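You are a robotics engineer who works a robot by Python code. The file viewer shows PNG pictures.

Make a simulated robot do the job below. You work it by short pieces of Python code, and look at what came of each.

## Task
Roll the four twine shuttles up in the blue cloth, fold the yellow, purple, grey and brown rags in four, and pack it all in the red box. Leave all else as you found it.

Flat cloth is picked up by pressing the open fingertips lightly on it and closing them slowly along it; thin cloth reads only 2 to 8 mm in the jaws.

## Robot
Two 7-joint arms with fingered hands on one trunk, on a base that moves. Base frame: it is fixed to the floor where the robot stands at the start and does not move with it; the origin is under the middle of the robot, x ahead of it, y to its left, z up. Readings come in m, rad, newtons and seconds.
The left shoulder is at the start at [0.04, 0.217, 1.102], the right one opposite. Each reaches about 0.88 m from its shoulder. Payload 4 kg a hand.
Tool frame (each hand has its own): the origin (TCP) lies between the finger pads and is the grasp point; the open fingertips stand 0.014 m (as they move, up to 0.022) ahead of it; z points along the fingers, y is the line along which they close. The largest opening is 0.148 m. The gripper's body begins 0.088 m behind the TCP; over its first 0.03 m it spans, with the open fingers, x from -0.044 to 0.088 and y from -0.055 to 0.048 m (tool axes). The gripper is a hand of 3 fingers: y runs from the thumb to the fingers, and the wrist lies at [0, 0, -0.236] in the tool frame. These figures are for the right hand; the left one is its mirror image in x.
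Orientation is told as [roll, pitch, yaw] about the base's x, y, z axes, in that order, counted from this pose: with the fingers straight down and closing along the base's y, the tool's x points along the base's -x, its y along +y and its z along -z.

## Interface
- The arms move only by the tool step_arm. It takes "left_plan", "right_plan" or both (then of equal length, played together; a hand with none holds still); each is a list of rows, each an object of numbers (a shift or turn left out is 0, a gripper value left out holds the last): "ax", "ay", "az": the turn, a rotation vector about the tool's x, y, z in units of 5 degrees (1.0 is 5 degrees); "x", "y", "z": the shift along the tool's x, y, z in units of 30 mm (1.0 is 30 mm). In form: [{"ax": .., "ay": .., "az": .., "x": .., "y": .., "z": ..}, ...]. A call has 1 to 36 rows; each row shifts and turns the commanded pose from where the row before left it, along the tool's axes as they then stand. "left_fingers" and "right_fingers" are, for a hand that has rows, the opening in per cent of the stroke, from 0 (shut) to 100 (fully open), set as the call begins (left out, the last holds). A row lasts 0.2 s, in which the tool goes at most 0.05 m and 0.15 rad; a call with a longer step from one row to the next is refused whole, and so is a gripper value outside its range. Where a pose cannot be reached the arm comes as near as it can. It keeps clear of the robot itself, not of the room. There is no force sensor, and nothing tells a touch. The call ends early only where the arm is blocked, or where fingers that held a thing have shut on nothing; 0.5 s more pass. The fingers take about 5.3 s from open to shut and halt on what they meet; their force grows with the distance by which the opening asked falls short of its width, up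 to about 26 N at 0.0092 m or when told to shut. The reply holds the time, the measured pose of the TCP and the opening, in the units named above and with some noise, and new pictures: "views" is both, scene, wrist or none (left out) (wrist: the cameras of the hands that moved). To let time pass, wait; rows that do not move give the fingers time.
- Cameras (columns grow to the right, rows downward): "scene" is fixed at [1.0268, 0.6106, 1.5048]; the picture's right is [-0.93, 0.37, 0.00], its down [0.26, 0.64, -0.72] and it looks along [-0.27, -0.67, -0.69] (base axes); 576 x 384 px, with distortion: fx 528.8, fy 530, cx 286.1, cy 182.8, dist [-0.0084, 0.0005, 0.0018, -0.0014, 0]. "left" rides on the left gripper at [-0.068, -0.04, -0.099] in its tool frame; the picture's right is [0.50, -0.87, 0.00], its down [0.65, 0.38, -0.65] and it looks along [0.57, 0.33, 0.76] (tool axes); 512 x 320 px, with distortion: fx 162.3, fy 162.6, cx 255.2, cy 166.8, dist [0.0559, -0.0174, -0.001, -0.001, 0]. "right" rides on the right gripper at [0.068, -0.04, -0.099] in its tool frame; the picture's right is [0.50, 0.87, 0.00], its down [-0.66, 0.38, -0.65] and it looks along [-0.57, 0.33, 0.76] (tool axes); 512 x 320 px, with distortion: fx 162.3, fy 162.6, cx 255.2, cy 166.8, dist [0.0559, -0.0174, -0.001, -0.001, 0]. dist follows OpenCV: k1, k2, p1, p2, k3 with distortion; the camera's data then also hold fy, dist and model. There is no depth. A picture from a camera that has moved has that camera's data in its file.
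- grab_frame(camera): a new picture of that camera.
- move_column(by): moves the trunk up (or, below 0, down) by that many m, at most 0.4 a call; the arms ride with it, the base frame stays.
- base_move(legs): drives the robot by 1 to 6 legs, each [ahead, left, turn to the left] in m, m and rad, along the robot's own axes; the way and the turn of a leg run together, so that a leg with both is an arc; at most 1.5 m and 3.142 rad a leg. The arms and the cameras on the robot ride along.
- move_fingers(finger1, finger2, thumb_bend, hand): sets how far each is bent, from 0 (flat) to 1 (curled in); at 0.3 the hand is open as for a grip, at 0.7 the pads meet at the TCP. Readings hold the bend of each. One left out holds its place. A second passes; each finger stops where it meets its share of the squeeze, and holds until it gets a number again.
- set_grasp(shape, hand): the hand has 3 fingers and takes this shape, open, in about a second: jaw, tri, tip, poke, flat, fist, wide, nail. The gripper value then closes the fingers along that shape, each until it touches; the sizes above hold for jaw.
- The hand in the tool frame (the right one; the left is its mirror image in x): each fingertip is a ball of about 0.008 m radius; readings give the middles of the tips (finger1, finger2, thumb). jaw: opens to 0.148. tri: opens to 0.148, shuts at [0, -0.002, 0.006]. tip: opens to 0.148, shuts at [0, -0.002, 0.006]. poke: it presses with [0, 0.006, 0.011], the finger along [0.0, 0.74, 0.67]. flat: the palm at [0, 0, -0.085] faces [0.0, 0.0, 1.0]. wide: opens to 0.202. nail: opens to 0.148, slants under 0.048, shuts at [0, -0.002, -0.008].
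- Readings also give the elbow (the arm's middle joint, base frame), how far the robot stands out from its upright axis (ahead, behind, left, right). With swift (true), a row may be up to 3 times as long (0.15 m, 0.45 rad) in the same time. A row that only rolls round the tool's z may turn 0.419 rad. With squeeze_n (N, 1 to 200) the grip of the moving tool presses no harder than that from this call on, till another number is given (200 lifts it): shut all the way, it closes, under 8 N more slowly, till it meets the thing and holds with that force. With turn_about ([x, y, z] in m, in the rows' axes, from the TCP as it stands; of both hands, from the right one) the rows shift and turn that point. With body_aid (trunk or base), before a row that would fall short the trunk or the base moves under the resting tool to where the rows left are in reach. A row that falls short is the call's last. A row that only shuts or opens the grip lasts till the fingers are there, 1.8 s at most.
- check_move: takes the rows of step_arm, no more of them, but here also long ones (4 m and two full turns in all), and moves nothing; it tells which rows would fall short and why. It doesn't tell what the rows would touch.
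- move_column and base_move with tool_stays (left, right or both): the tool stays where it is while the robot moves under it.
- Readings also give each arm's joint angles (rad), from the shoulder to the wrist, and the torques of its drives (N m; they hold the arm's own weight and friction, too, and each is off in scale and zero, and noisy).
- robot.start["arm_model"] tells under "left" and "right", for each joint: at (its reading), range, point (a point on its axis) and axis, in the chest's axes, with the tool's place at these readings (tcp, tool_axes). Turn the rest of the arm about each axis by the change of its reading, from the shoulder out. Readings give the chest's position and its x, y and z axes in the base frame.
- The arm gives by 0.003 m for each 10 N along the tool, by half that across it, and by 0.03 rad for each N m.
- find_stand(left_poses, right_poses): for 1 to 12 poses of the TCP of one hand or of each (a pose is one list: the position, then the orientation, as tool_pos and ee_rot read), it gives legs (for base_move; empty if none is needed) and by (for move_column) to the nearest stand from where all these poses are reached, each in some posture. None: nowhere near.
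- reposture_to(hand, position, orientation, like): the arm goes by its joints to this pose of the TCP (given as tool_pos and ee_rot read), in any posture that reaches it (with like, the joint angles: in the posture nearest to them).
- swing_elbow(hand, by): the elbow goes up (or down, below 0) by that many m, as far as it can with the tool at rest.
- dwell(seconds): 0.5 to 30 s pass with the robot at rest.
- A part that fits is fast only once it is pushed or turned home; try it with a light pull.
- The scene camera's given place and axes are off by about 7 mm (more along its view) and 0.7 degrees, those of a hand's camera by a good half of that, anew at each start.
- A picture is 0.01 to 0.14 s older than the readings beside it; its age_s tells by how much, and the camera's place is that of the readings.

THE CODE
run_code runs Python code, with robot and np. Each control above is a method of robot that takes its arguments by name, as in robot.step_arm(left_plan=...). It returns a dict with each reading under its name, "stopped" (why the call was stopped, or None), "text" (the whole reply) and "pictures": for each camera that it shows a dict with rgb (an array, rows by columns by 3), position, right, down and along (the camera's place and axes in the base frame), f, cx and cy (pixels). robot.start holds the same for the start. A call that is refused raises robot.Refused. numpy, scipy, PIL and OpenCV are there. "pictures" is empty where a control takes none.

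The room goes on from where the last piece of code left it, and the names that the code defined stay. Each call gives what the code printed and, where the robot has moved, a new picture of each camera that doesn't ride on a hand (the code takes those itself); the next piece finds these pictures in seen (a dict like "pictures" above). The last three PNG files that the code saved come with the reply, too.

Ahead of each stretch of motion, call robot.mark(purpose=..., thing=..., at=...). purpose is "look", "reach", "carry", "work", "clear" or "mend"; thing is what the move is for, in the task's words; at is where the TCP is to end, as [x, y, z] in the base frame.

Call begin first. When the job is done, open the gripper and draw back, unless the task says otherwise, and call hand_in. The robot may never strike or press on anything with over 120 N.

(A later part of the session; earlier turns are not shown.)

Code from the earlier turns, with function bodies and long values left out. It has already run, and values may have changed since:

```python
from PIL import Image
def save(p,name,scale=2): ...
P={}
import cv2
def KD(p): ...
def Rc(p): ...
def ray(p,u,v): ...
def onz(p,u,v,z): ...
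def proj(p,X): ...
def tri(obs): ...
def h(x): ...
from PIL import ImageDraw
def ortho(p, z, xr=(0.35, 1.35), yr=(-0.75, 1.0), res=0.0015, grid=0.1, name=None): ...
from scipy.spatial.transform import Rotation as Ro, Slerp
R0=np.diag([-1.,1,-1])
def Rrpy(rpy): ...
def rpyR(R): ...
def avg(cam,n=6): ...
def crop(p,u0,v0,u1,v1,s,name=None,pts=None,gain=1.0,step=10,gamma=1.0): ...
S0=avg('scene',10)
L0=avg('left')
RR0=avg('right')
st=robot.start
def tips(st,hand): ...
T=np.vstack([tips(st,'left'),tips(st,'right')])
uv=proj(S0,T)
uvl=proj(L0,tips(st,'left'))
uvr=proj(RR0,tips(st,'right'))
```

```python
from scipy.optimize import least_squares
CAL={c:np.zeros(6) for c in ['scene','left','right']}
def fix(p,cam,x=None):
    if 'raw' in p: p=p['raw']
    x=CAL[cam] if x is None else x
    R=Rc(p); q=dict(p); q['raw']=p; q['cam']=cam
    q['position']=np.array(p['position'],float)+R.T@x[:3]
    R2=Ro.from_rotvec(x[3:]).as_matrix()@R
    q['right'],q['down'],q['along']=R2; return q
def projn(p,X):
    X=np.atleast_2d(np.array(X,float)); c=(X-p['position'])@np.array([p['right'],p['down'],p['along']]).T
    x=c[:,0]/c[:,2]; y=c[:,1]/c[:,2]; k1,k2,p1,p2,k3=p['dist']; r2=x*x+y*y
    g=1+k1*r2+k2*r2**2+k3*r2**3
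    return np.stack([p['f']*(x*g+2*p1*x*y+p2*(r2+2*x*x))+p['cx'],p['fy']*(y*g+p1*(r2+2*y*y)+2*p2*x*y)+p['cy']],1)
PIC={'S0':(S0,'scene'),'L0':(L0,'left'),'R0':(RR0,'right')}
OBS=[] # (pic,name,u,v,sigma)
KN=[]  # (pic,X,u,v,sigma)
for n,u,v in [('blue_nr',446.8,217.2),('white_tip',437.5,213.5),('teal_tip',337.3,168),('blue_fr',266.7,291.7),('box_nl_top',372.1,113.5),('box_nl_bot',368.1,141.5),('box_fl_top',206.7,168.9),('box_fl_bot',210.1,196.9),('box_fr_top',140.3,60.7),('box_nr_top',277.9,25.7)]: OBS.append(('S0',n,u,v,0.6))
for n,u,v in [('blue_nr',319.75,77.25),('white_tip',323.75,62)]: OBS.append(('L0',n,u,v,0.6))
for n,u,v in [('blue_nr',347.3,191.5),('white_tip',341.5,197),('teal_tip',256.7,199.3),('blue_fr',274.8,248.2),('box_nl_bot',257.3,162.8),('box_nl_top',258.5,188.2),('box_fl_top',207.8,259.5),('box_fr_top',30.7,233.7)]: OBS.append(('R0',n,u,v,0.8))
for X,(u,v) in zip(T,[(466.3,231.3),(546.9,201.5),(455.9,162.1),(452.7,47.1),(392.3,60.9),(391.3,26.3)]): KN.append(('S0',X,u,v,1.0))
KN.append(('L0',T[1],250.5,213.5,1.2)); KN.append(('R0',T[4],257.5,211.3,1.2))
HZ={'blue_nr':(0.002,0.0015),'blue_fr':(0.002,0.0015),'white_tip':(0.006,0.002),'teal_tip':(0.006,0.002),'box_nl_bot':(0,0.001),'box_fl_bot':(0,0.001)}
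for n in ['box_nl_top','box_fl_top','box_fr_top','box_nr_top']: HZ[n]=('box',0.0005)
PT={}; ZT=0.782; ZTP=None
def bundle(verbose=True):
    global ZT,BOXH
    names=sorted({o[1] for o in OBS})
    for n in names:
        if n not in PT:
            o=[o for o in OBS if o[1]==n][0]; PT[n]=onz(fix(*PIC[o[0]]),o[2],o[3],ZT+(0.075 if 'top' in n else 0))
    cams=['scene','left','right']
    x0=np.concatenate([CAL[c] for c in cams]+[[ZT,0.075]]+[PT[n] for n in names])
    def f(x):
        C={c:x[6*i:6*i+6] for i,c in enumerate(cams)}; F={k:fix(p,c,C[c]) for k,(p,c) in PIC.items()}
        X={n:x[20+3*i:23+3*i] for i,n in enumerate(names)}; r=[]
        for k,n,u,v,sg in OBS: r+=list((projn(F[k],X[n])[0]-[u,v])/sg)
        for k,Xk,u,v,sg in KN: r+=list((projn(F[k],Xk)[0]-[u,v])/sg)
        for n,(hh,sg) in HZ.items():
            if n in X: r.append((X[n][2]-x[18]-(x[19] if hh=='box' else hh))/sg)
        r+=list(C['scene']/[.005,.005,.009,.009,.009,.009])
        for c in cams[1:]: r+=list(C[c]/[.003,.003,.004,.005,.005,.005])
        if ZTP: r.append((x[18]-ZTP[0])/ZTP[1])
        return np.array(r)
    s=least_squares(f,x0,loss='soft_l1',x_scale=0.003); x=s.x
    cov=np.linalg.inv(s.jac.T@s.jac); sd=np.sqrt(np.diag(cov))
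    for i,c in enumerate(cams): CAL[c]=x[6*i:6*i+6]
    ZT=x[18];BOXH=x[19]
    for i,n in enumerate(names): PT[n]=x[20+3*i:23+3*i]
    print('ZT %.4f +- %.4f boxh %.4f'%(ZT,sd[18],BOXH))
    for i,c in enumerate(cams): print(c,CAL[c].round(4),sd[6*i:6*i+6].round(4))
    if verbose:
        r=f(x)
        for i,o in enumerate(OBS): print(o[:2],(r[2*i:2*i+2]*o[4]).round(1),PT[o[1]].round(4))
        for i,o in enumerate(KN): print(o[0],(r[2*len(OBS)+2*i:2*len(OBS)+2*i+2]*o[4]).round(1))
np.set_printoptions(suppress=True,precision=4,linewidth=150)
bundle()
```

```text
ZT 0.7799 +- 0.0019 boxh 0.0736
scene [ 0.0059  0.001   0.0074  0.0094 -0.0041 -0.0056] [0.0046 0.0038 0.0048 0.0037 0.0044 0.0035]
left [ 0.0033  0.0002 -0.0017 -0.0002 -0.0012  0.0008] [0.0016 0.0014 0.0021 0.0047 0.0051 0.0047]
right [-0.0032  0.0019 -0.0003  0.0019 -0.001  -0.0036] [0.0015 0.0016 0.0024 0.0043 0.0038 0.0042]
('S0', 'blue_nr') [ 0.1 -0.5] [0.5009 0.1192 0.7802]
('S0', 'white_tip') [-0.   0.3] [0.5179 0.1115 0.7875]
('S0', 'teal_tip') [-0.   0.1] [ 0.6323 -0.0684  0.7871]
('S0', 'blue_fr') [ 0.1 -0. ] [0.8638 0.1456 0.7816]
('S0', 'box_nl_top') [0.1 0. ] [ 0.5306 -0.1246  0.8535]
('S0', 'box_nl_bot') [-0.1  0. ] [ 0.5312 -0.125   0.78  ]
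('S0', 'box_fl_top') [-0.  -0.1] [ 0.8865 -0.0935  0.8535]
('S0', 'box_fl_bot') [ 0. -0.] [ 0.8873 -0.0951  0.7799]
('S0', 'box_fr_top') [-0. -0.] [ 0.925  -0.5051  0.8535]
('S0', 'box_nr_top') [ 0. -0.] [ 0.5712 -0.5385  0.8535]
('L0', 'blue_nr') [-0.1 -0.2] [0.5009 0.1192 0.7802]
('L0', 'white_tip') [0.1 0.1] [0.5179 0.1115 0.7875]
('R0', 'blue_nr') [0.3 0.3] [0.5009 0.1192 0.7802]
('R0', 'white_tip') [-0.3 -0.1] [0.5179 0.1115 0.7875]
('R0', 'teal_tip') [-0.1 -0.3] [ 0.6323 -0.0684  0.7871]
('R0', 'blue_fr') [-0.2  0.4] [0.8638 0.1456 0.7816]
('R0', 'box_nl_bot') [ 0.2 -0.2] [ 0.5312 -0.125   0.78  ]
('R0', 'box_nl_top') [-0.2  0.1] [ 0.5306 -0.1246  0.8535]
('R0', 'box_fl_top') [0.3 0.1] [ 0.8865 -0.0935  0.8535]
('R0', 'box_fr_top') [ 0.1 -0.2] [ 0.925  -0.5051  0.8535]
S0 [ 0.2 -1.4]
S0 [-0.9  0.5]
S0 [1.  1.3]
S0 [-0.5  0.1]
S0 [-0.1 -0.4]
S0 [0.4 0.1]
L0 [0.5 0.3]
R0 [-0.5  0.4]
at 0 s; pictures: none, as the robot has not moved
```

```python
ortho(fix(S0,'scene'),0.787,xr=(0.46,0.9),yr=(-0.15,0.2),res=0.0004,grid=0.05,name='a.png')
ortho(fix(L0,'left'),0.782,xr=(0.35,0.8),yr=(-0.05,1.15),res=0.0009,grid=0.05,name='b.png')
ortho(fix(RR0,'right'),0.782,xr=(0.35,1.25),yr=(0.0,1.2),res=0.001,grid=0.1,name='c.png')
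F=fix(S0,'scene')
for n,u,v in [('green_tip',341.5,247.5),('black_tip',259.8,196.7),('white_tip',437.5,213.5),('teal_tip',337.3,168),('blackf1',311,264.5),('blackf2',320,259.5),('greenf1',289.3,183),('greenf2',298,180),('tealf1',380.3,233),('tealf2',390,229.5),('whitef1',374.3,159.2),('whitef2',381.5,156)]: print(n,onz(F,u,v,0.787))
```

```text
green_tip [0.7146 0.1144 0.787 ]
black_tip [ 0.8021 -0.053   0.787 ]
white_tip [0.5172 0.1105 0.787 ]
teal_tip [ 0.632  -0.0689  0.787 ]
blackf1 [0.7778 0.1272 0.787 ]
blackf2 [0.7596 0.1235 0.787 ]
greenf1 [ 0.7367 -0.0659  0.787 ]
greenf2 [ 0.7179 -0.0671  0.787 ]
tealf1 [0.6369 0.1113 0.787 ]
tealf2 [0.617  0.1108 0.787 ]
whitef1 [ 0.551  -0.0639  0.787 ]
whitef2 [ 0.5326 -0.0669  0.787 ]
at 0 s; pictures: a.png, b.png, c.png
```

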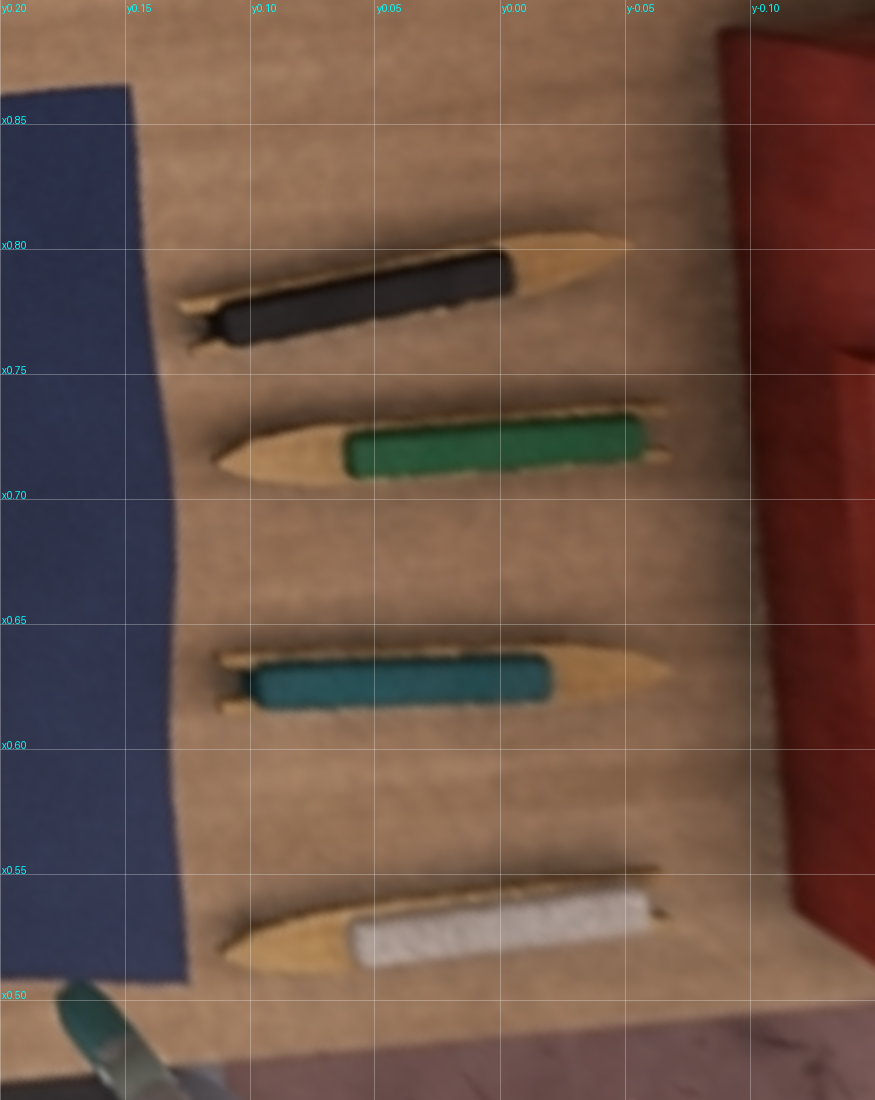

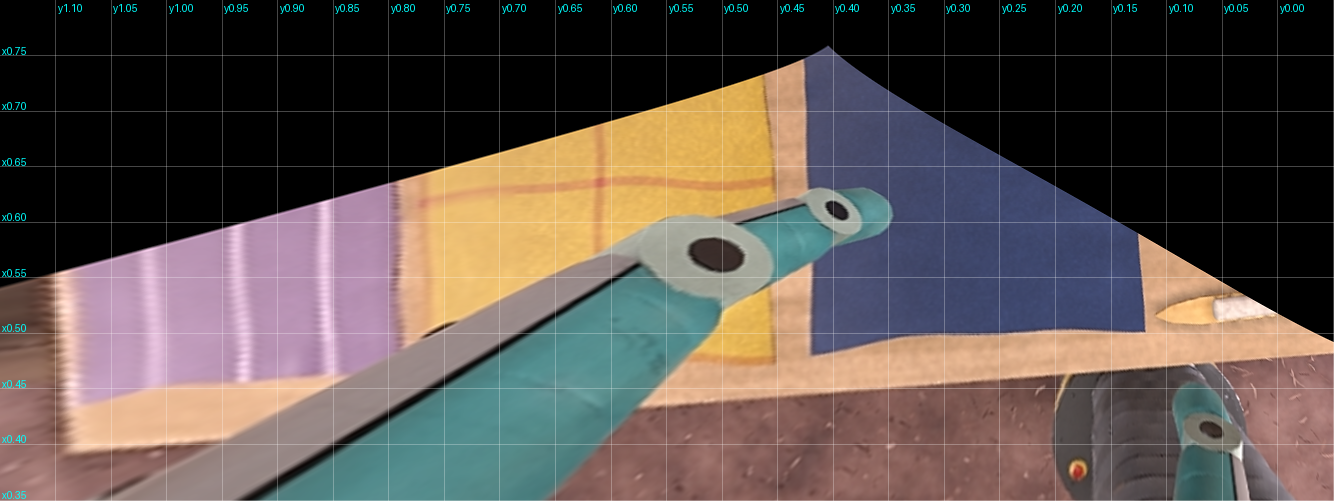

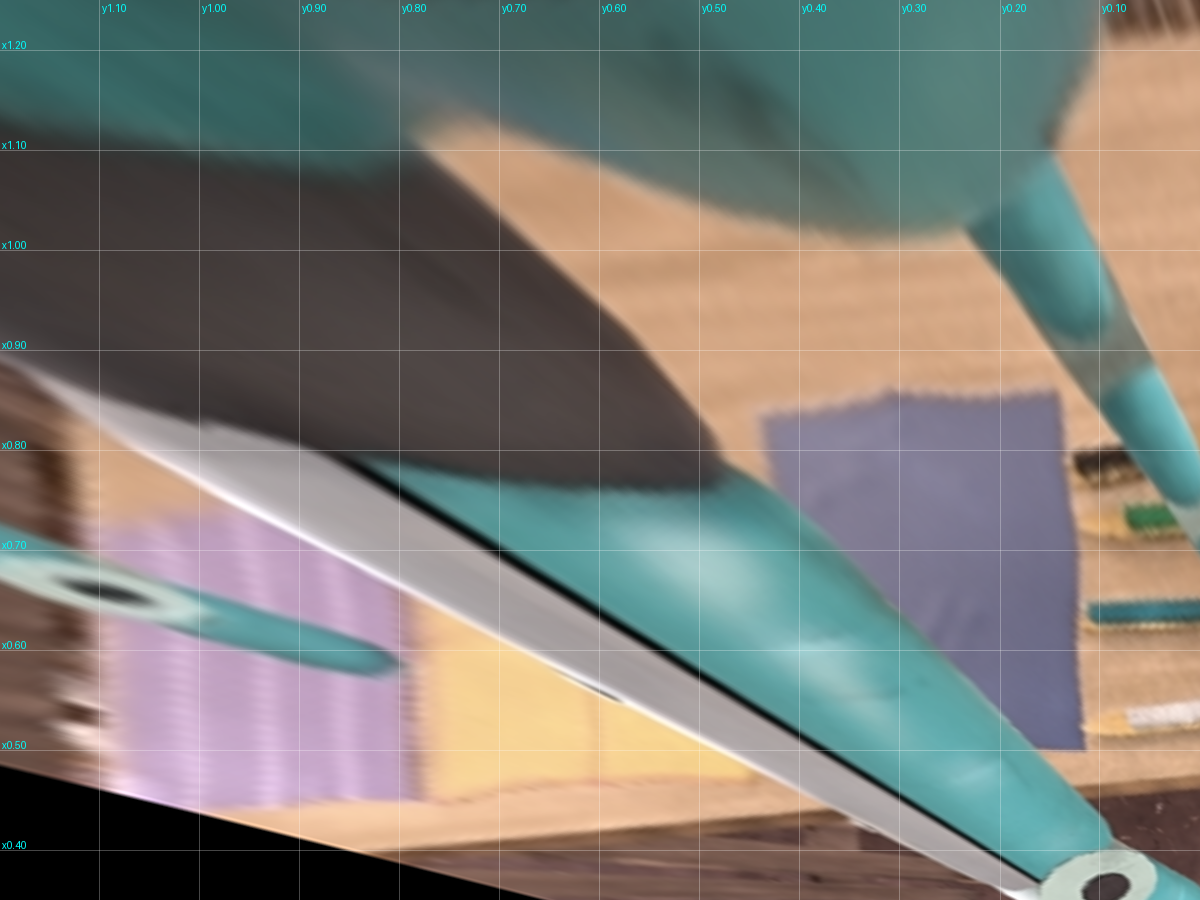

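```python
FL=fix(L0,'left');FR=fix(RR0,'right');FS=fix(S0,'scene')
def axd(p,u,v):
    o,d=ray(p,u,v); t=-(o[:2]@d[:2])/(d[:2]@d[:2]); X=o+t*d; return X.round(3),round(float(np.hypot(*X[:2])),3)
for u,v in [(603,255),(640,350),(680,420),(850,235),(930,280),(1015,335),(570,260),(790,190)]: print('L',axd(FL,h(u),h(v)))
for u,v in [(620,15),(700,75),(800,110),(900,135),(1015,163),(600,60)]: print('R',axd(FR,h(u),h(v)))
for u,v in [(925,415),(950,330),(1000,190),(1040,50)]: print('S',axd(FS,h(u),h(v)))
AM=robot.start['arm_model']
def fk(hand,q,full=False):
    m=AM[hand]; R=np.eye(3); t=np.zeros(3); ax=[];pt=[]
    for i in range(7):
        a=np.array(m['axis'][i]);a/=np.linalg.norm(a);p=np.array(m['point'][i])
        ax.append(R@a);pt.append(R@p+t)
        Ri=Ro.from_rotvec(a*(q[i]-m['at'][i])).as_matrix()
        t=R@(p-Ri@p)+t; R=R@Ri
    P_=R@np.array(m['tcp'])+t; Rt=R@np.array(m['tool_axes']).T
    return (P_,Rt,np.array(ax),np.array(pt)) if full else (P_,Rt)
def ik(hand,p,R,q0,it=60):
    q=np.array(q0,float); rg=np.array(AM[hand]['range'])
    for k in range(it):
        P_,Rt,ax,pt=fk(hand,q,True)
        e=np.r_[p-P_,0.3*Ro.from_matrix(R@Rt.T).as_rotvec()]
        if np.linalg.norm(e)<2e-4: break
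        J=np.vstack([np.cross(ax,P_-pt).T,0.3*ax.T])
        free=np.ones(7)
        for _ in range(2):
            Jf=J*free; dq=Jf.T@np.linalg.solve(Jf@Jf.T+1e-4*np.eye(6),e)
            free=free*~(((q<=rg[:,0]+0.031)&(dq<0))|((q>=rg[:,1]-0.031)&(dq>0)))
        dq*=min(1,0.3/max(1e-9,np.abs(dq).max())); q=np.clip(q+dq,rg[:,0]+0.03,rg[:,1]-0.03)
    return q,np.linalg.norm(e)
def Rt(yaw=90,fwd=0,side=0):
    # yaw in deg; fwd>0: the fingers point towards +x ; side>0: the fingers point towards +y
    return Ro.from_euler('y',-fwd,degrees=True).as_matrix()@Ro.from_euler('x',side,degrees=True).as_matrix()@Ro.from_euler('z',yaw,degrees=True).as_matrix()@R0
print(Rt(90,20,0)[:,2],Rt(90,0,20)[:,2])
for cz in [1.10,1.2]:
  for fw in [-30,0,20,45]:
    out=[];q=AM['right']['at']
    q,e=ik('right',np.array([0.42,-0.13,0.80-cz]),Rt(90,fw),q)
    for x in np.arange(0.2,0.86,0.05):
        qq,e=ik('right',np.array([x,-0.13,0.80-cz]),Rt(90,fw),q)
        if e<0.002: out.append(round(float(x),2))
    print(cz,fw,out)
```

```text
L (array([-0.004,  0.156,  0.044]), 0.156)
L (array([-0.   ,  0.169,  0.497]), 0.169)
L (array([-0.004,  0.155,  0.686]), 0.155)
L (array([ 0.134, -0.178,  0.541]), 0.223)
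L (array([ 0.134, -0.178,  0.672]), 0.223)
L (array([ 0.131, -0.176,  0.774]), 0.219)
L (array([0.041, 0.257, 0.055]), 0.261)
L (array([ 0.149, -0.187,  0.38 ]), 0.239)
R (array([ 0.083,  0.069, -0.613]), 0.108)
R (array([0.207, 0.085, 0.275]), 0.224)
R (array([0.227, 0.081, 0.588]), 0.24)
R (array([0.228, 0.08 , 0.721]), 0.242)
R (array([0.225, 0.081, 0.81 ]), 0.239)
R (array([ 0.212,  0.084, -0.604]), 0.228)
S (array([ 0.149, -0.167,  0.38 ]), 0.224)
S (array([ 0.153, -0.17 ,  0.545]), 0.229)
S (array([ 0.15 , -0.168,  0.771]), 0.225)
S (array([ 0.155, -0.172,  0.951]), 0.231)
[ 0.342   0.     -0.9397] [ 0.      0.342  -0.9397]
1.1 -30 [0.2, 0.25, 0.3, 0.35, 0.4, 0.45, 0.5, 0.55]
1.1 0 [0.3, 0.35, 0.4, 0.45, 0.5, 0.55, 0.6, 0.65]
1.1 20 [0.4, 0.45, 0.5, 0.55, 0.6, 0.65, 0.7, 0.75]
1.1 45 [0.65, 0.7, 0.75, 0.8]
1.2 -30 [0.2, 0.25, 0.3, 0.35, 0.4, 0.45, 0.5]
1.2 0 [0.25, 0.3, 0.35, 0.4, 0.45, 0.5, 0.55, 0.6, 0.65]
1.2 20 [0.4, 0.45, 0.5, 0.55, 0.6, 0.65, 0.7]
1.2 45 [0.7, 0.75]
at 0 s; pictures: none, as the robot has not moved
```

```python
CMD={}; ST={}
def sync(r,hands=('left','right')):
    for hd in hands: CMD[hd]=(np.array(r[hd+'_tool_pos'],float),Rrpy(r[hd+'_ee_rot']))
def keep(r):
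    global ST
    ST=r; return r
def rep(r=None,hands=('left','right')):
    r=r or ST
    print('t',r['clock'],'stopped:',r['stopped'],'base',r['robot x, y, heading'],'chest',r['chest position'])
    for hd in hands:
        p=np.array(r[hd+'_tool_pos']);R=Rrpy(r[hd+'_ee_rot'])
        print(hd,p,np.degrees(r[hd+'_ee_rot']).round(1),'w',r[hd+'_gripper_width'],'err mm',((p-CMD[hd][0])*1000).round(1),'deg',np.degrees(Ro.from_matrix(R@CMD[hd][1].T).as_rotvec()).round(1))
        print('   tips',r[hd+'_fingertips'],'bend',r[hd+'_bend']); print('   q',r[hd+'_joint angles'],'tq',r[hd+'_joint torques'],'elbow',r[hd+'_elbow'])
def mkrows(hd,poses):
    p0,Ra=CMD[hd]; out=[]
    for p,R in poses:
        d=Ra.T@(p-p0)/0.03; a=np.degrees(Ro.from_matrix(Ra.T@R).as_rotvec())/5
        out.append(dict(x=float(d[0]),y=float(d[1]),z=float(d[2]),ax=float(a[0]),ay=float(a[1]),az=float(a[2]))); p0,Ra=p,R
    return out
def plan(W,v=0.04,w=0.12,blend=0.35):
    # W: {hand:[(p,R),...]} equal counts; v: m a row (one number or one per leg); corners are rounded
    hs=list(W); n=len(W[hs[0]]); vs=list(v) if np.ndim(v) else [v]*n
    A={}
    for hd in hs:
        L=[CMD[hd]]
        for p,R in W[hd]: L.append((L[-1][0] if p is None else np.array(p,float),L[-1][1] if R is None else R))
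        A[hd]=L
    dur=np.array([max([1e-3]+[max(np.linalg.norm(A[hd][i+1][0]-A[hd][i][0])/vs[i],Ro.from_matrix(A[hd][i][1].T@A[hd][i+1][1]).magnitude()/w) for hd in hs]) for i in range(n)])
    tk=np.r_[0,np.cumsum(dur)]; Tt=tk[-1]; N=max(1,int(np.ceil(Tt-1e-6)))
    out={}
    for hd in hs:
        Pp=np.array([a[0] for a in A[hd]]); sl=Slerp(tk,Ro.from_matrix([a[1] for a in A[hd]]))
        lin=lambda t:np.array([np.interp(t,tk,Pp[:,j]) for j in range(3)])
        ps=[]
        for t in np.linspace(0,Tt,N+1)[1:]:
            p=lin(t)
            for i in range(1,n):
                b=blend*min(dur[i-1],dur[i])
                if b>0 and abs(t-tk[i])<b:
                    s=(t-tk[i]+b)/(2*b); p=(1-s)**2*lin(tk[i]-b)+2*s*(1-s)*Pp[i]+s*s*lin(tk[i]+b)
            ps.append((p,sl(min(t,Tt)).as_matrix()))
        out[hd]=ps
    return out
def check(PL):
    n=len(next(iter(PL.values()))); idx=np.unique(np.linspace(0,n-1,min(n,36)).round().astype(int))
    r=robot.check_move(**{hd+'_plan':mkrows(hd,[ps[i] for i in idx]) for hd,ps in PL.items()}); print(n,'rows:',r['text']); return r
def run(PL,f={},**kw):
    n=len(next(iter(PL.values())))
    for i in range(0,n,36):
        a={hd+'_plan':mkrows(hd,ps[i:i+36]) for hd,ps in PL.items()}
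        for hd,x in f.items(): a[hd+'_fingers']=float(x)
        r=keep(robot.step_arm(**a,**kw))
        for hd,ps in PL.items(): CMD[hd]=ps[i:i+36][-1]
        if r['stopped']:
            print('STOPPED',r['text']); sync(r,PL.keys()); raise RuntimeError('stopped')
    return r
def go(W,f={},v=0.04,w=0.12,blend=0.35,**kw): return run(plan(W,v,w,blend),f,**kw)
def grip(f,n=1,**kw): return run({hd:[CMD[hd]]*n for hd in f},f,**kw)
def mark(pu,th,at): robot.mark(purpose=pu,thing=th,at=[round(float(x),3) for x in at])
def shot(c,n=4): return fix(avg(c,n),c)
def base_to(x,y,th,**kw):
    bx,by,bh=ST['robot x, y, heading']; d=Ro.from_euler('z',-bh).as_matrix()[:2,:2]@[x-bx,y-by]; a=th-bh
    if abs(a)>1e-4:
        V=np.array([[np.sin(a),-(1-np.cos(a))],[1-np.cos(a),np.sin(a)]])/a; d=np.linalg.solve(V,d)
    r=keep(robot.base_move(legs=[[float(d[0]),float(d[1]),float(a)]],**kw)); sync(r); return r
keep(robot.start); sync(ST)
mark('reach','twine shuttles',[0.59,0.08,0.95])
r=base_to(0.17,0.24,0.075); rep()
for c in ['left','right']:
    p=shot(c); PIC[c[0].upper()+'1']=(p['raw'],c); save(p,c+'.png')
```

```text
t 2.5 stopped: None base [0.164, 0.2431, 0.075] chest [0.1719, 0.2408, 1.101]
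left [0.6778 0.4931 0.9376] [0.  0.3 4.4] w 0.148 err mm [0. 0. 0.] deg [0. 0. 0.]
   tips [[-0.0715, 0.0412, 0.005], [0.0713, 0.0412, 0.0056], [0.0003, -0.0815, 0.0067]] bend [0.3, 0.3, 0.3]
   q [1.785, 0.674, -1.667, 1.625, -2.039, 1.953, -1.26] tq [13.98, -0.63, 7.52, -0.75, 0.0, -0.1, 0.17] elbow [0.471, 0.685, 1.164]
right [0.5879 0.0732 0.9492] [0.  0.1 4.2] w 0.148 err mm [0. 0. 0.] deg [0. 0. 0.]
   tips [[0.0699, 0.0412, 0.0055], [-0.0707, 0.0397, 0.0053], [-0.0003, -0.082, 0.0056]] bend [0.3, 0.3, 0.3]
   q [1.677, 0.801, -1.405, 2.128, -2.131, 2.157, 2.171] tq [14.92, 0.07, 6.68, 0.4, 0.15, 0.14, 0.02] elbow [0.513, -0.194, 1.136]
at 3 s; pictures: scene, left.png, right.png
```

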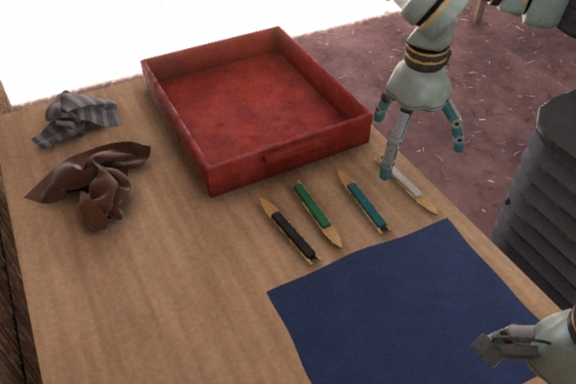

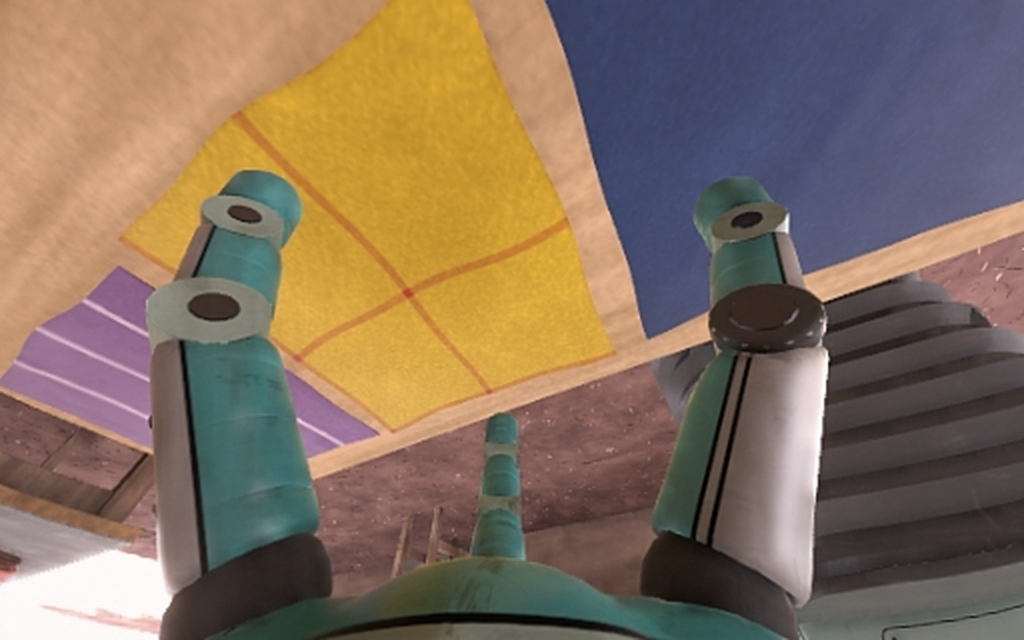

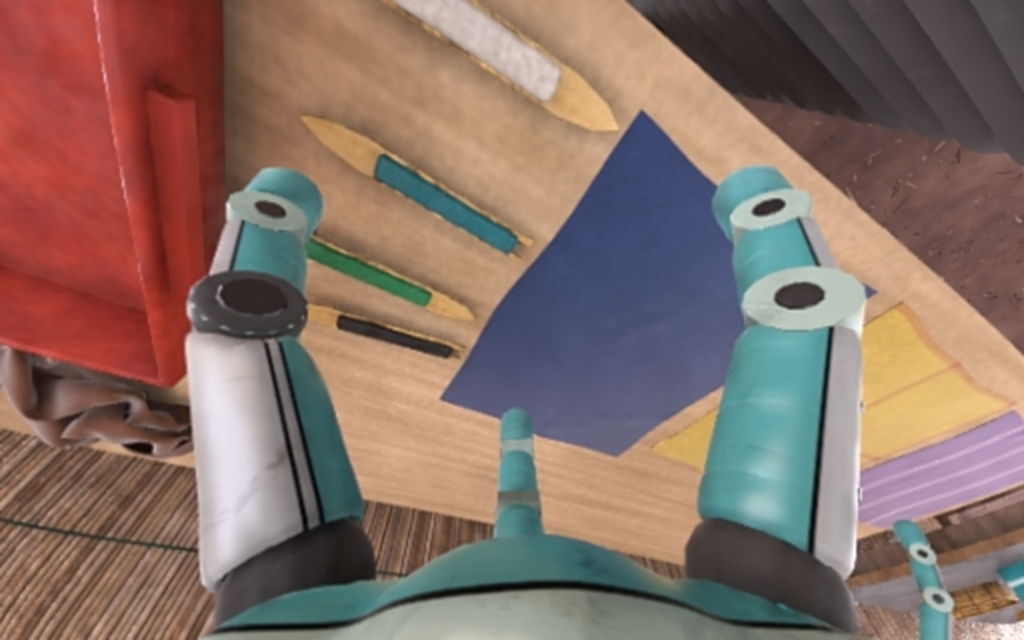

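```python
S1=shot('scene',8); PIC['S1']=(S1['raw'],'scene')
R1=fix(*PIC['R1']);L1=fix(*PIC['L1'])
crop(R1,130,0,350,240,5,'a.png',pts=proj(R1,[PT[n] for n in ['blue_nr','white_tip','teal_tip','blue_fr']]),gamma=0.8)
crop(L1,170,90,350,230,6,'b.png',gamma=0.8)
crop(S1,360,70,480,230,6,'c.png',pts=proj(S1,tips(ST,'right')),gamma=0.8)
print(proj(S1,tips(ST,'right')))
```

```text
[[457.1683 146.9855]
 [384.353  173.0021]
 [378.4556 117.3795]]
at 3 s; pictures: a.png, b.png, c.png
```

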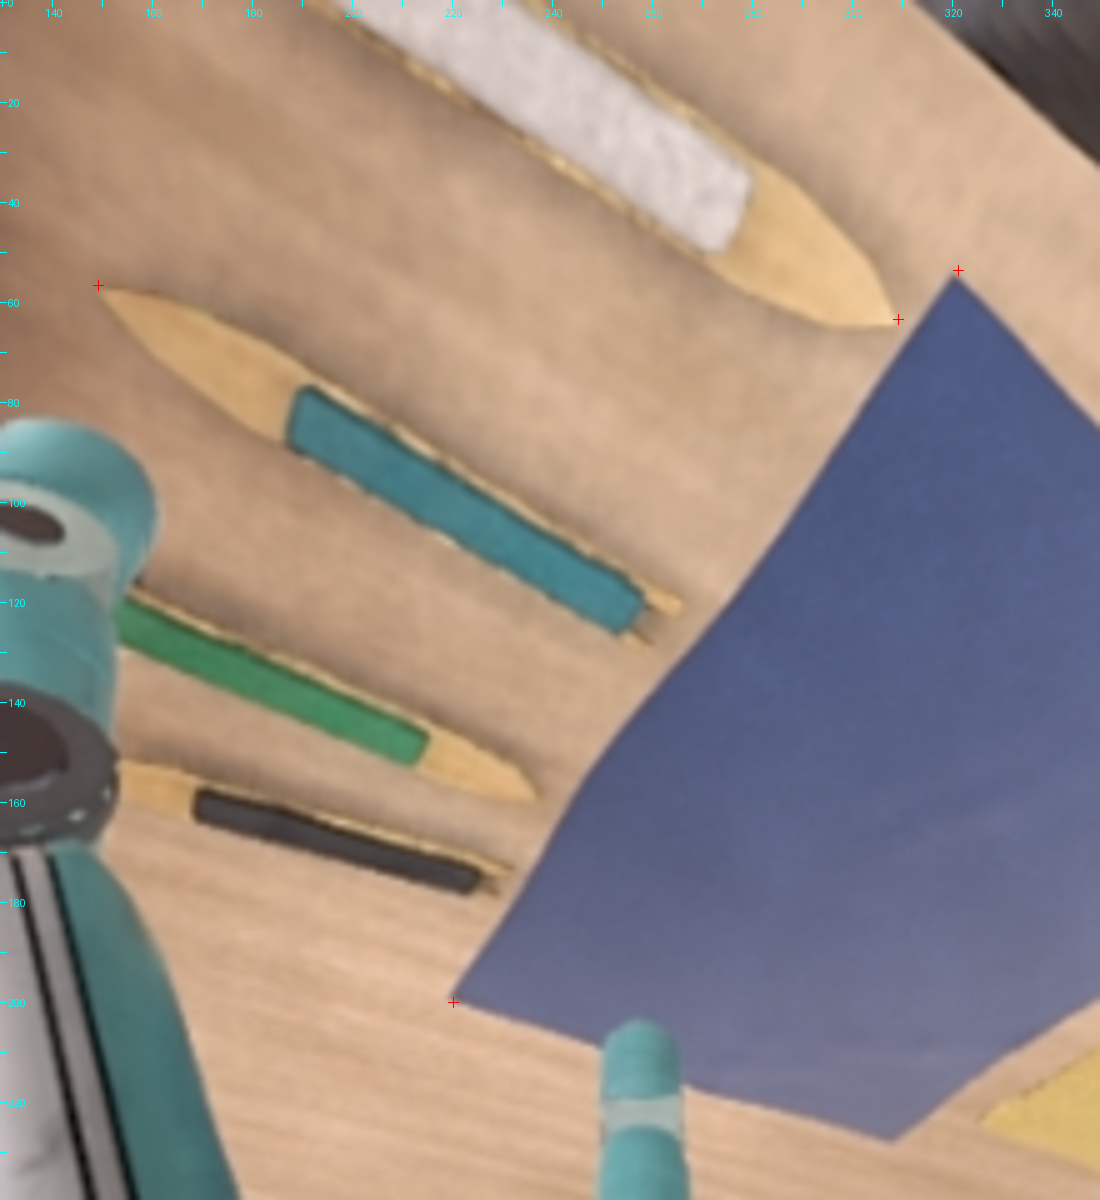

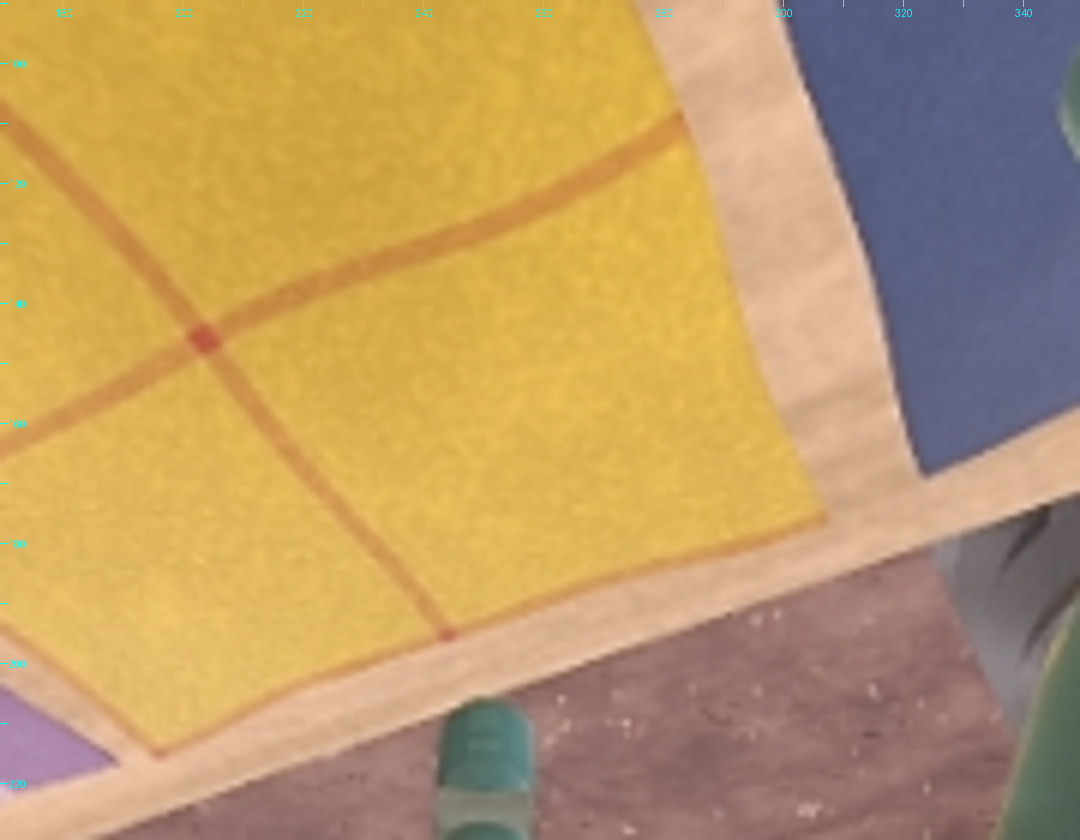

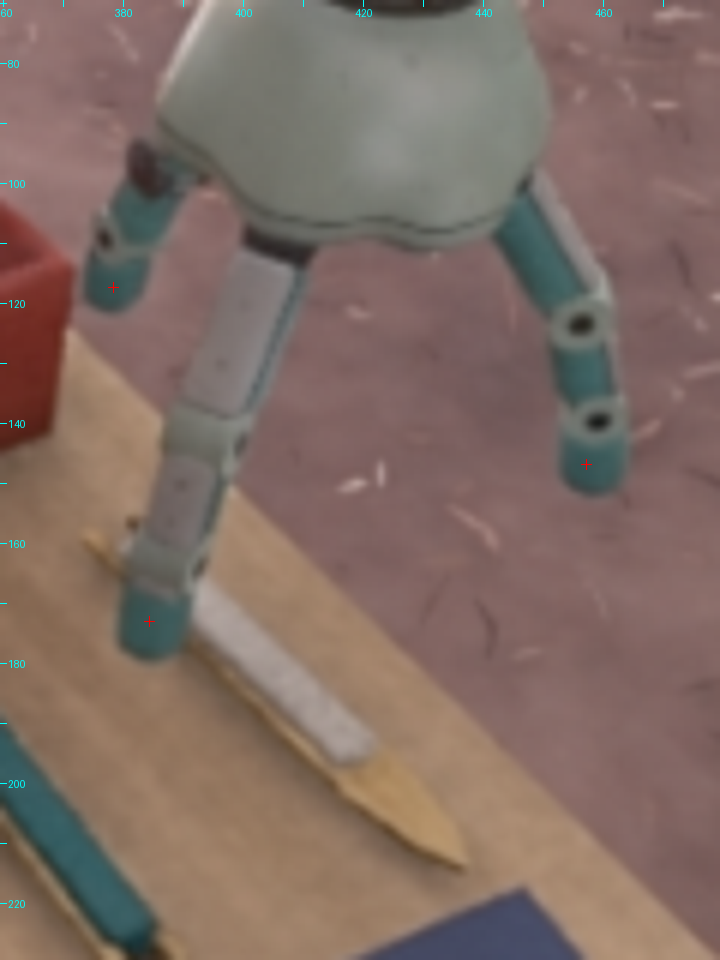

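```python
def c2(u0,v0,s): return lambda x,y:(u0+x/s-0.5,v0+y/s-0.5)
g=c2(130,0,5)
for n,xy in [('blue_nr',(956,274)),('white_tip',(897,325)),('teal_tip',(100,291)),('blue_fr',(450,998)),('green_tip',(540,800)),('blue_fl',(892,1142))]: OBS.append(('R1',n,*g(*xy),0.6))
OBS.append(('S0','green_tip',341.5,247.5,0.6)); OBS.append(('R0','blue_fl',337,261.3,0.8))
g=c2(170,90,6)
for n,xy in [('blue_nl',(923,480)),('yellow_nr',(830,523))]: OBS.append(('L1',n,*g(*xy),0.6))
OBS+= [('L0','blue_nl',177.5,167.75,0.6),('L0','yellow_nr',169.25,175.5,0.6)]
g=c2(360,70,6)
for X,xy in zip(tips(ST,'right'),[(592,465),(153,628),(112,286)]): KN.append(('S1',X,*g(*xy),1.0))
for n in ['blue_nl','yellow_nr','blue_fl']: HZ[n]=(0.002,0.0015)
HZ['green_tip']=(0.006,0.002)
bundle()
F=fix(S0,'scene'); zz=ZT+0.0075
SH={}
for n,tp,f1,f2 in [('white',(437.5,213.5),(374.3,159.2),(381.5,156)),('teal',(337.3,168),(380.3,233),(390,229.5)),('green',(341.5,247.5),(289.3,183),(298,180)),('black',(259.8,196.7),(311,264.5),(320,259.5))]:
    a=onz(F,*tp,zz); b=(onz(F,*f1,zz)+onz(F,*f2,zz))/2; d=(a-b)/np.linalg.norm(a-b); sgn=np.sign(d[1])
    SH[n]=dict(c=(a+b)/2,ang=np.degrees(np.arctan2(-d[0]*sgn,d[1]*sgn)),sgn=sgn,d=d); print(n,SH[n])
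s_=SH['white']; Rg=Rt(90+s_['ang']); pg=s_['c']-0.008*s_['d']+Rg[:,1]*0.008; pg[2]=ZT+0.065
PL=plan({'right':[(pg+[0,0,0.03],Rg),(pg,Rg)]},v=0.03,w=0.14); check(PL)
```

```text
ZT 0.7794 +- 0.0014 boxh 0.0740
scene [ 0.0043 -0.0012  0.0062  0.0112 -0.0048 -0.0079] [0.0037 0.0033 0.0038 0.0034 0.0038 0.0029]
left [ 0.0033  0.0003 -0.0024  0.0006 -0.0009  0.007 ] [0.0015 0.0014 0.0016 0.0045 0.005  0.0039]
right [-0.003   0.0017 -0.0007  0.0019  0.0003 -0.0052] [0.0011 0.0014 0.0012 0.0033 0.0031 0.0029]
('S0', 'blue_nr') [ 0.2 -0.3] [0.5016 0.1194 0.7799]
('S0', 'white_tip') [0.1 0.4] [0.5187 0.1119 0.7875]
('S0', 'teal_tip') [-0.   0.3] [ 0.6329 -0.0684  0.787 ]
('S0', 'blue_fr') [ 0.1 -0.1] [0.8645 0.1436 0.7803]
('S0', 'box_nl_top') [0.1 0. ] [ 0.5307 -0.1248  0.8534]
('S0', 'box_nl_bot') [-0.1  0.1] [ 0.5314 -0.1253  0.7796]
('S0', 'box_fl_top') [-0.  -0.1] [ 0.887  -0.0949  0.8534]
('S0', 'box_fl_bot') [ 0. -0.] [ 0.8879 -0.0968  0.7794]
('S0', 'box_fr_top') [-0.  0.] [ 0.9248 -0.5067  0.8535]
('S0', 'box_nr_top') [0. 0.] [ 0.5709 -0.5383  0.8534]
('L0', 'blue_nr') [-0.1 -0.2] [0.5016 0.1194 0.7799]
('L0', 'white_tip') [0.1 0.1] [0.5187 0.1119 0.7875]
('R0', 'blue_nr') [0.3 0.3] [0.5016 0.1194 0.7799]
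('R0', 'white_tip') [-0.3  0. ] [0.5187 0.1119 0.7875]
('R0', 'teal_tip') [-0.  -0.2] [ 0.6329 -0.0684  0.787 ]
('R0', 'blue_fr') [-0.5  0. ] [0.8645 0.1436 0.7803]
('R0', 'box_nl_bot') [ 0.1 -0.2] [ 0.5314 -0.1253  0.7796]
('R0', 'box_nl_top') [-0.2  0.1] [ 0.5307 -0.1248  0.8534]
('R0', 'box_fl_top') [0.1 0.1] [ 0.887  -0.0949  0.8534]
('R0', 'box_fr_top') [ 0.  -0.2] [ 0.9248 -0.5067  0.8535]
('R1', 'blue_nr') [0. 0.] [0.5016 0.1194 0.7799]
('R1', 'white_tip') [-0.2 -0. ] [0.5187 0.1119 0.7875]
('R1', 'teal_tip') [-0.1 -0. ] [ 0.6329 -0.0684  0.787 ]
('R1', 'blue_fr') [0.2 0.4] [0.8645 0.1436 0.7803]
('R1', 'green_tip') [ 0.4 -0.3] [0.7159 0.1134 0.7867]
('R1', 'blue_fl') [ 0.2 -0.1] [0.8356 0.4414 0.7814]
('S0', 'green_tip') [-0.3  0. ] [0.7159 0.1134 0.7867]
('R0', 'blue_fl') [-0.6  0.4] [0.8356 0.4414 0.7814]
('L1', 'blue_nl') [-0.  -0.2] [0.479  0.4229 0.7815]
('L1', 'yellow_nr') [ 0.2 -0.2] [0.4709 0.4568 0.7809]
('L0', 'blue_nl') [0.  0.2] [0.479  0.4229 0.7815]
('L0', 'yellow_nr') [-0.1  0.4] [0.4709 0.4568 0.7809]
S0 [ 0.7 -1.3]
S0 [-0.7  0.4]
S0 [1.3 1.4]
S0 [-0.6 -0. ]
S0 [-0.1 -0.4]
S0 [0.3 0. ]
L0 [ 0.2 -0.2]
R0 [-0.4  0.4]
S1 [-0.8  0. ]
S1 [-0.2 -0.9]
S1 [0.5 0.4]
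white {'c': array([0.5301, 0.0226, 0.7869]), 'ang': np.float64(7.901688093356172), 'sgn': np.float64(1.0), 'd': array([-0.1375,  0.9905,  0.    ])}
teal {'c': array([0.6301, 0.0208, 0.7869]), 'ang': np.float64(1.542266106621519), 'sgn': np.float64(-1.0), 'd': array([ 0.0269, -0.9996,  0.    ])}
green {'c': array([0.7216, 0.0233, 0.7869]), 'ang': np.float64(3.9040582857971846), 'sgn': np.float64(1.0), 'd': array([-0.0681,  0.9977,  0.    ])}
black {'c': array([0.7862, 0.0353, 0.7869]), 'ang': np.float64(10.50589209801714), 'sgn': np.float64(-1.0), 'd': array([ 0.1823, -0.9832,  0.    ])}
13 rows: every row is in reach
right fingertips at the last pose, as now bent (base frame): [[0.491, -0.063, 0.839], [0.471, 0.078, 0.839], [0.603, 0.024, 0.84]]
at 3 s; pictures: scene
```

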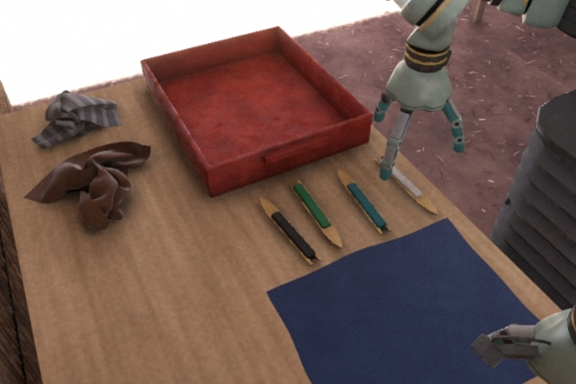

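```python
mark('reach','white twine shuttle',pg)
run(PL,{'right':38}); rep(hands=['right'])
p=shot('right'); crop(p,100,0,420,320,3,'a.png',pts=np.vstack([proj(p,[s_['c']+k*s_['d'] for k in (-.09,0,.09)]),proj(p,tips(ST,'right'))]))
```

```text
t 5.8 stopped: None base [0.164, 0.243, 0.075] chest [0.1709, 0.2396, 1.1011]
right [0.5221 0.0125 0.8442] [ 0.   0.1 97.9] w 0.0556 err mm [-1.1 -1.  -0.2] deg [-0.1 -0.   0. ]
   tips [[0.0306, 0.017, 0.0058], [-0.0307, 0.0174, 0.0057], [0.0002, -0.0364, 0.0061]] bend [0.55, 0.55, 0.55]
   q [1.597, 1.047, -1.688, 2.416, -2.204, 1.812, 0.74] tq [11.68, 0.0, 5.95, 1.35, 0.01, 0.09, 0.05] elbow [0.453, -0.258, 1.104]
at 6 s; pictures: scene, a.png
```

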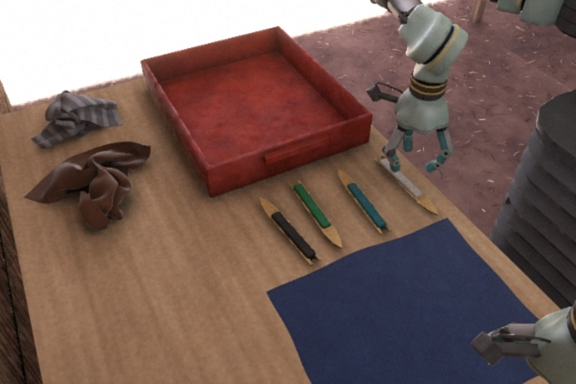

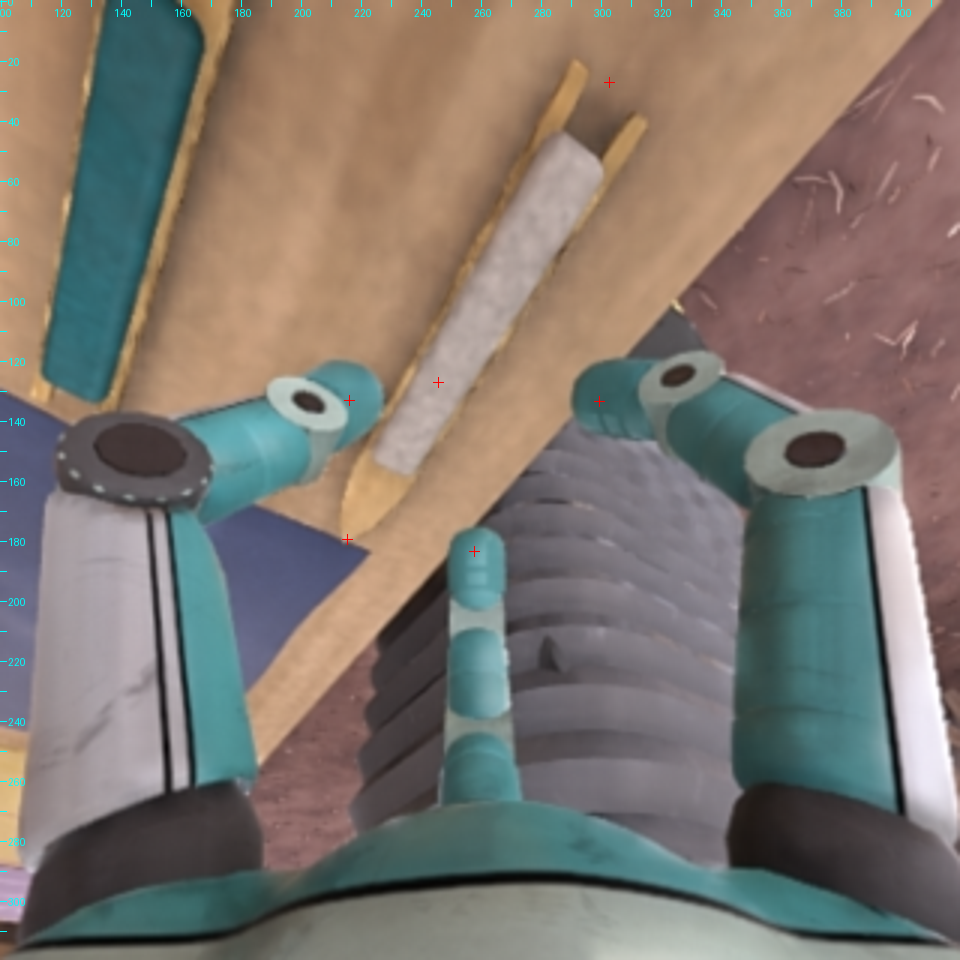

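```python
pg2=pg.copy(); pg2[2]=ZT+0.0155; pg2[:2]+=[0.0008,0.001]
mark('reach','white twine shuttle',pg2)
go({'right':[(pg2+[0,0,0.012],Rg),(pg2,Rg)]},v=[0.02,0.007]); rep(hands=['right'])
grip({'right':0},squeeze_n=8); rep(hands=['right'])
p=shot('right'); crop(p,100,0,420,320,3,'a.png')
```

```text
t 7.1 stopped: None base [0.164, 0.243, 0.075] chest [0.171, 0.2396, 1.1015]
right [0.5234 0.0134 0.7951] [-0.1  0.1 97.9] w 0.0556 err mm [-0.6 -1.1  0.2] deg [-0.1 -0.1  0. ]
   tips [[0.0306, 0.017, 0.0058], [-0.0307, 0.0174, 0.0057], [0.0002, -0.0364, 0.0061]] bend [0.55, 0.55, 0.55]
   q [1.492, 1.03, -1.761, 2.384, -2.318, 1.712, 0.791] tq [10.9, 0.83, 5.54, 1.56, 0.01, -0.15, 0.02] elbow [0.457, -0.254, 1.08]
t 9.3 stopped: None base [0.164, 0.243, 0.075] chest [0.1708, 0.2396, 1.1015]
right [0.5235 0.0135 0.7949] [-0.2  0.1 97.9] w 0.0311 err mm [-0.5 -1.  -0. ] deg [-0.1 -0.2  0. ]
   tips [[0.016, 0.0108, 0.0025], [-0.0163, 0.0116, 0.0047], [-0.0002, -0.0238, 0.0061]] bend [0.65, 0.64, 0.61]
   q [1.492, 1.03, -1.761, 2.386, -2.32, 1.712, 0.792] tq [11.4, 1.31, 5.84, 2.13, 0.11, -0.08, 0.0] elbow [0.456, -0.254, 1.08]
at 9 s; pictures: scene, a.png
```

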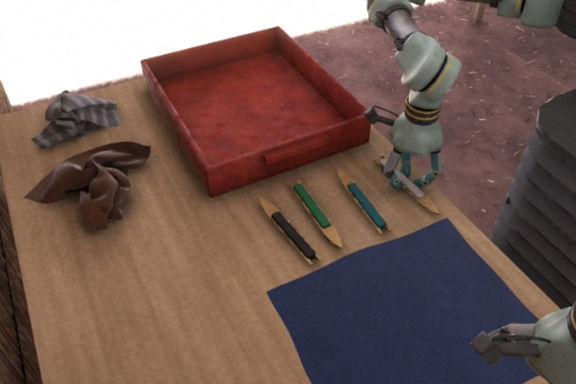

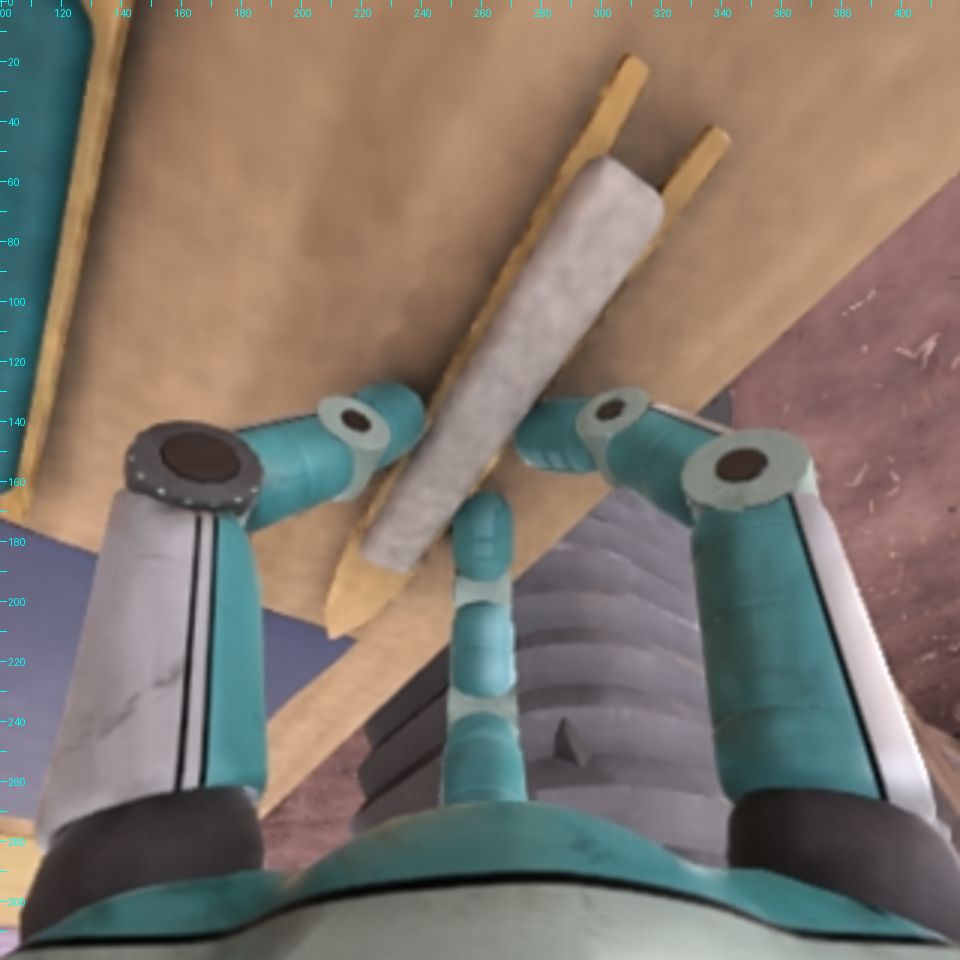

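```python
CA=np.radians(3.5); eu=np.array([np.cos(CA),np.sin(CA),0]); ev=np.array([-np.sin(CA),np.cos(CA),0]); ez=np.array([0,0,1.])
C0=np.array([0.745,0.283,ZT])   # middle of the bundle
Rp=Rt(93.5)
tgt=C0+0.013*eu   # far pile
pp=tgt-0.008*ev+0.0065*Rp[:,1]; pp[2]=ZT+0.04
mark('carry','white twine shuttle',pp)
p0=CMD['right'][0]
PL=plan({'right':[(p0+[0,0,0.012],Rg),(p0+[0.01,0.01,0.05],Rg),(pp+[-0.01,-0.01,0.025],Rp),(pp,Rp)]},v=[0.008,0.02,0.04,0.02]); check(PL); run(PL); rep(hands=['right'])
p=shot('right'); crop(p,100,0,420,320,3,'a.png'); S=shot('scene'); crop(S,270,190,470,350,5,'b.png',gamma=0.8)
```

```text
13 rows: every row is in reach
right fingertips at the last pose, as now bent (base frame): [[0.741, 0.258, 0.817], [0.738, 0.29, 0.816], [0.774, 0.276, 0.815]]
t 13.4 stopped: None base [0.164, 0.243, 0.075] chest [0.172, 0.2413, 1.1015]
right [0.7504 0.2755 0.8207] [-0.2  0.2 93.4] w 0.0283 err mm [-1.6  0.1  1.3] deg [-0.2 -0.2 -0.1]
   tips [[0.0126, 0.0116, 0.004], [-0.0134, 0.0105, 0.0032], [-0.0002, -0.0238, 0.0061]] bend [0.66, 0.66, 0.62]
   q [1.546, 0.108, -1.677, 1.115, -2.096, 1.756, 0.482] tq [21.49, 0.8, 6.23, 0.74, 0.05, 0.07, 0.03] elbow [0.588, 0.045, 1.09]
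at 13 s; pictures: scene, a.png, b.png
```

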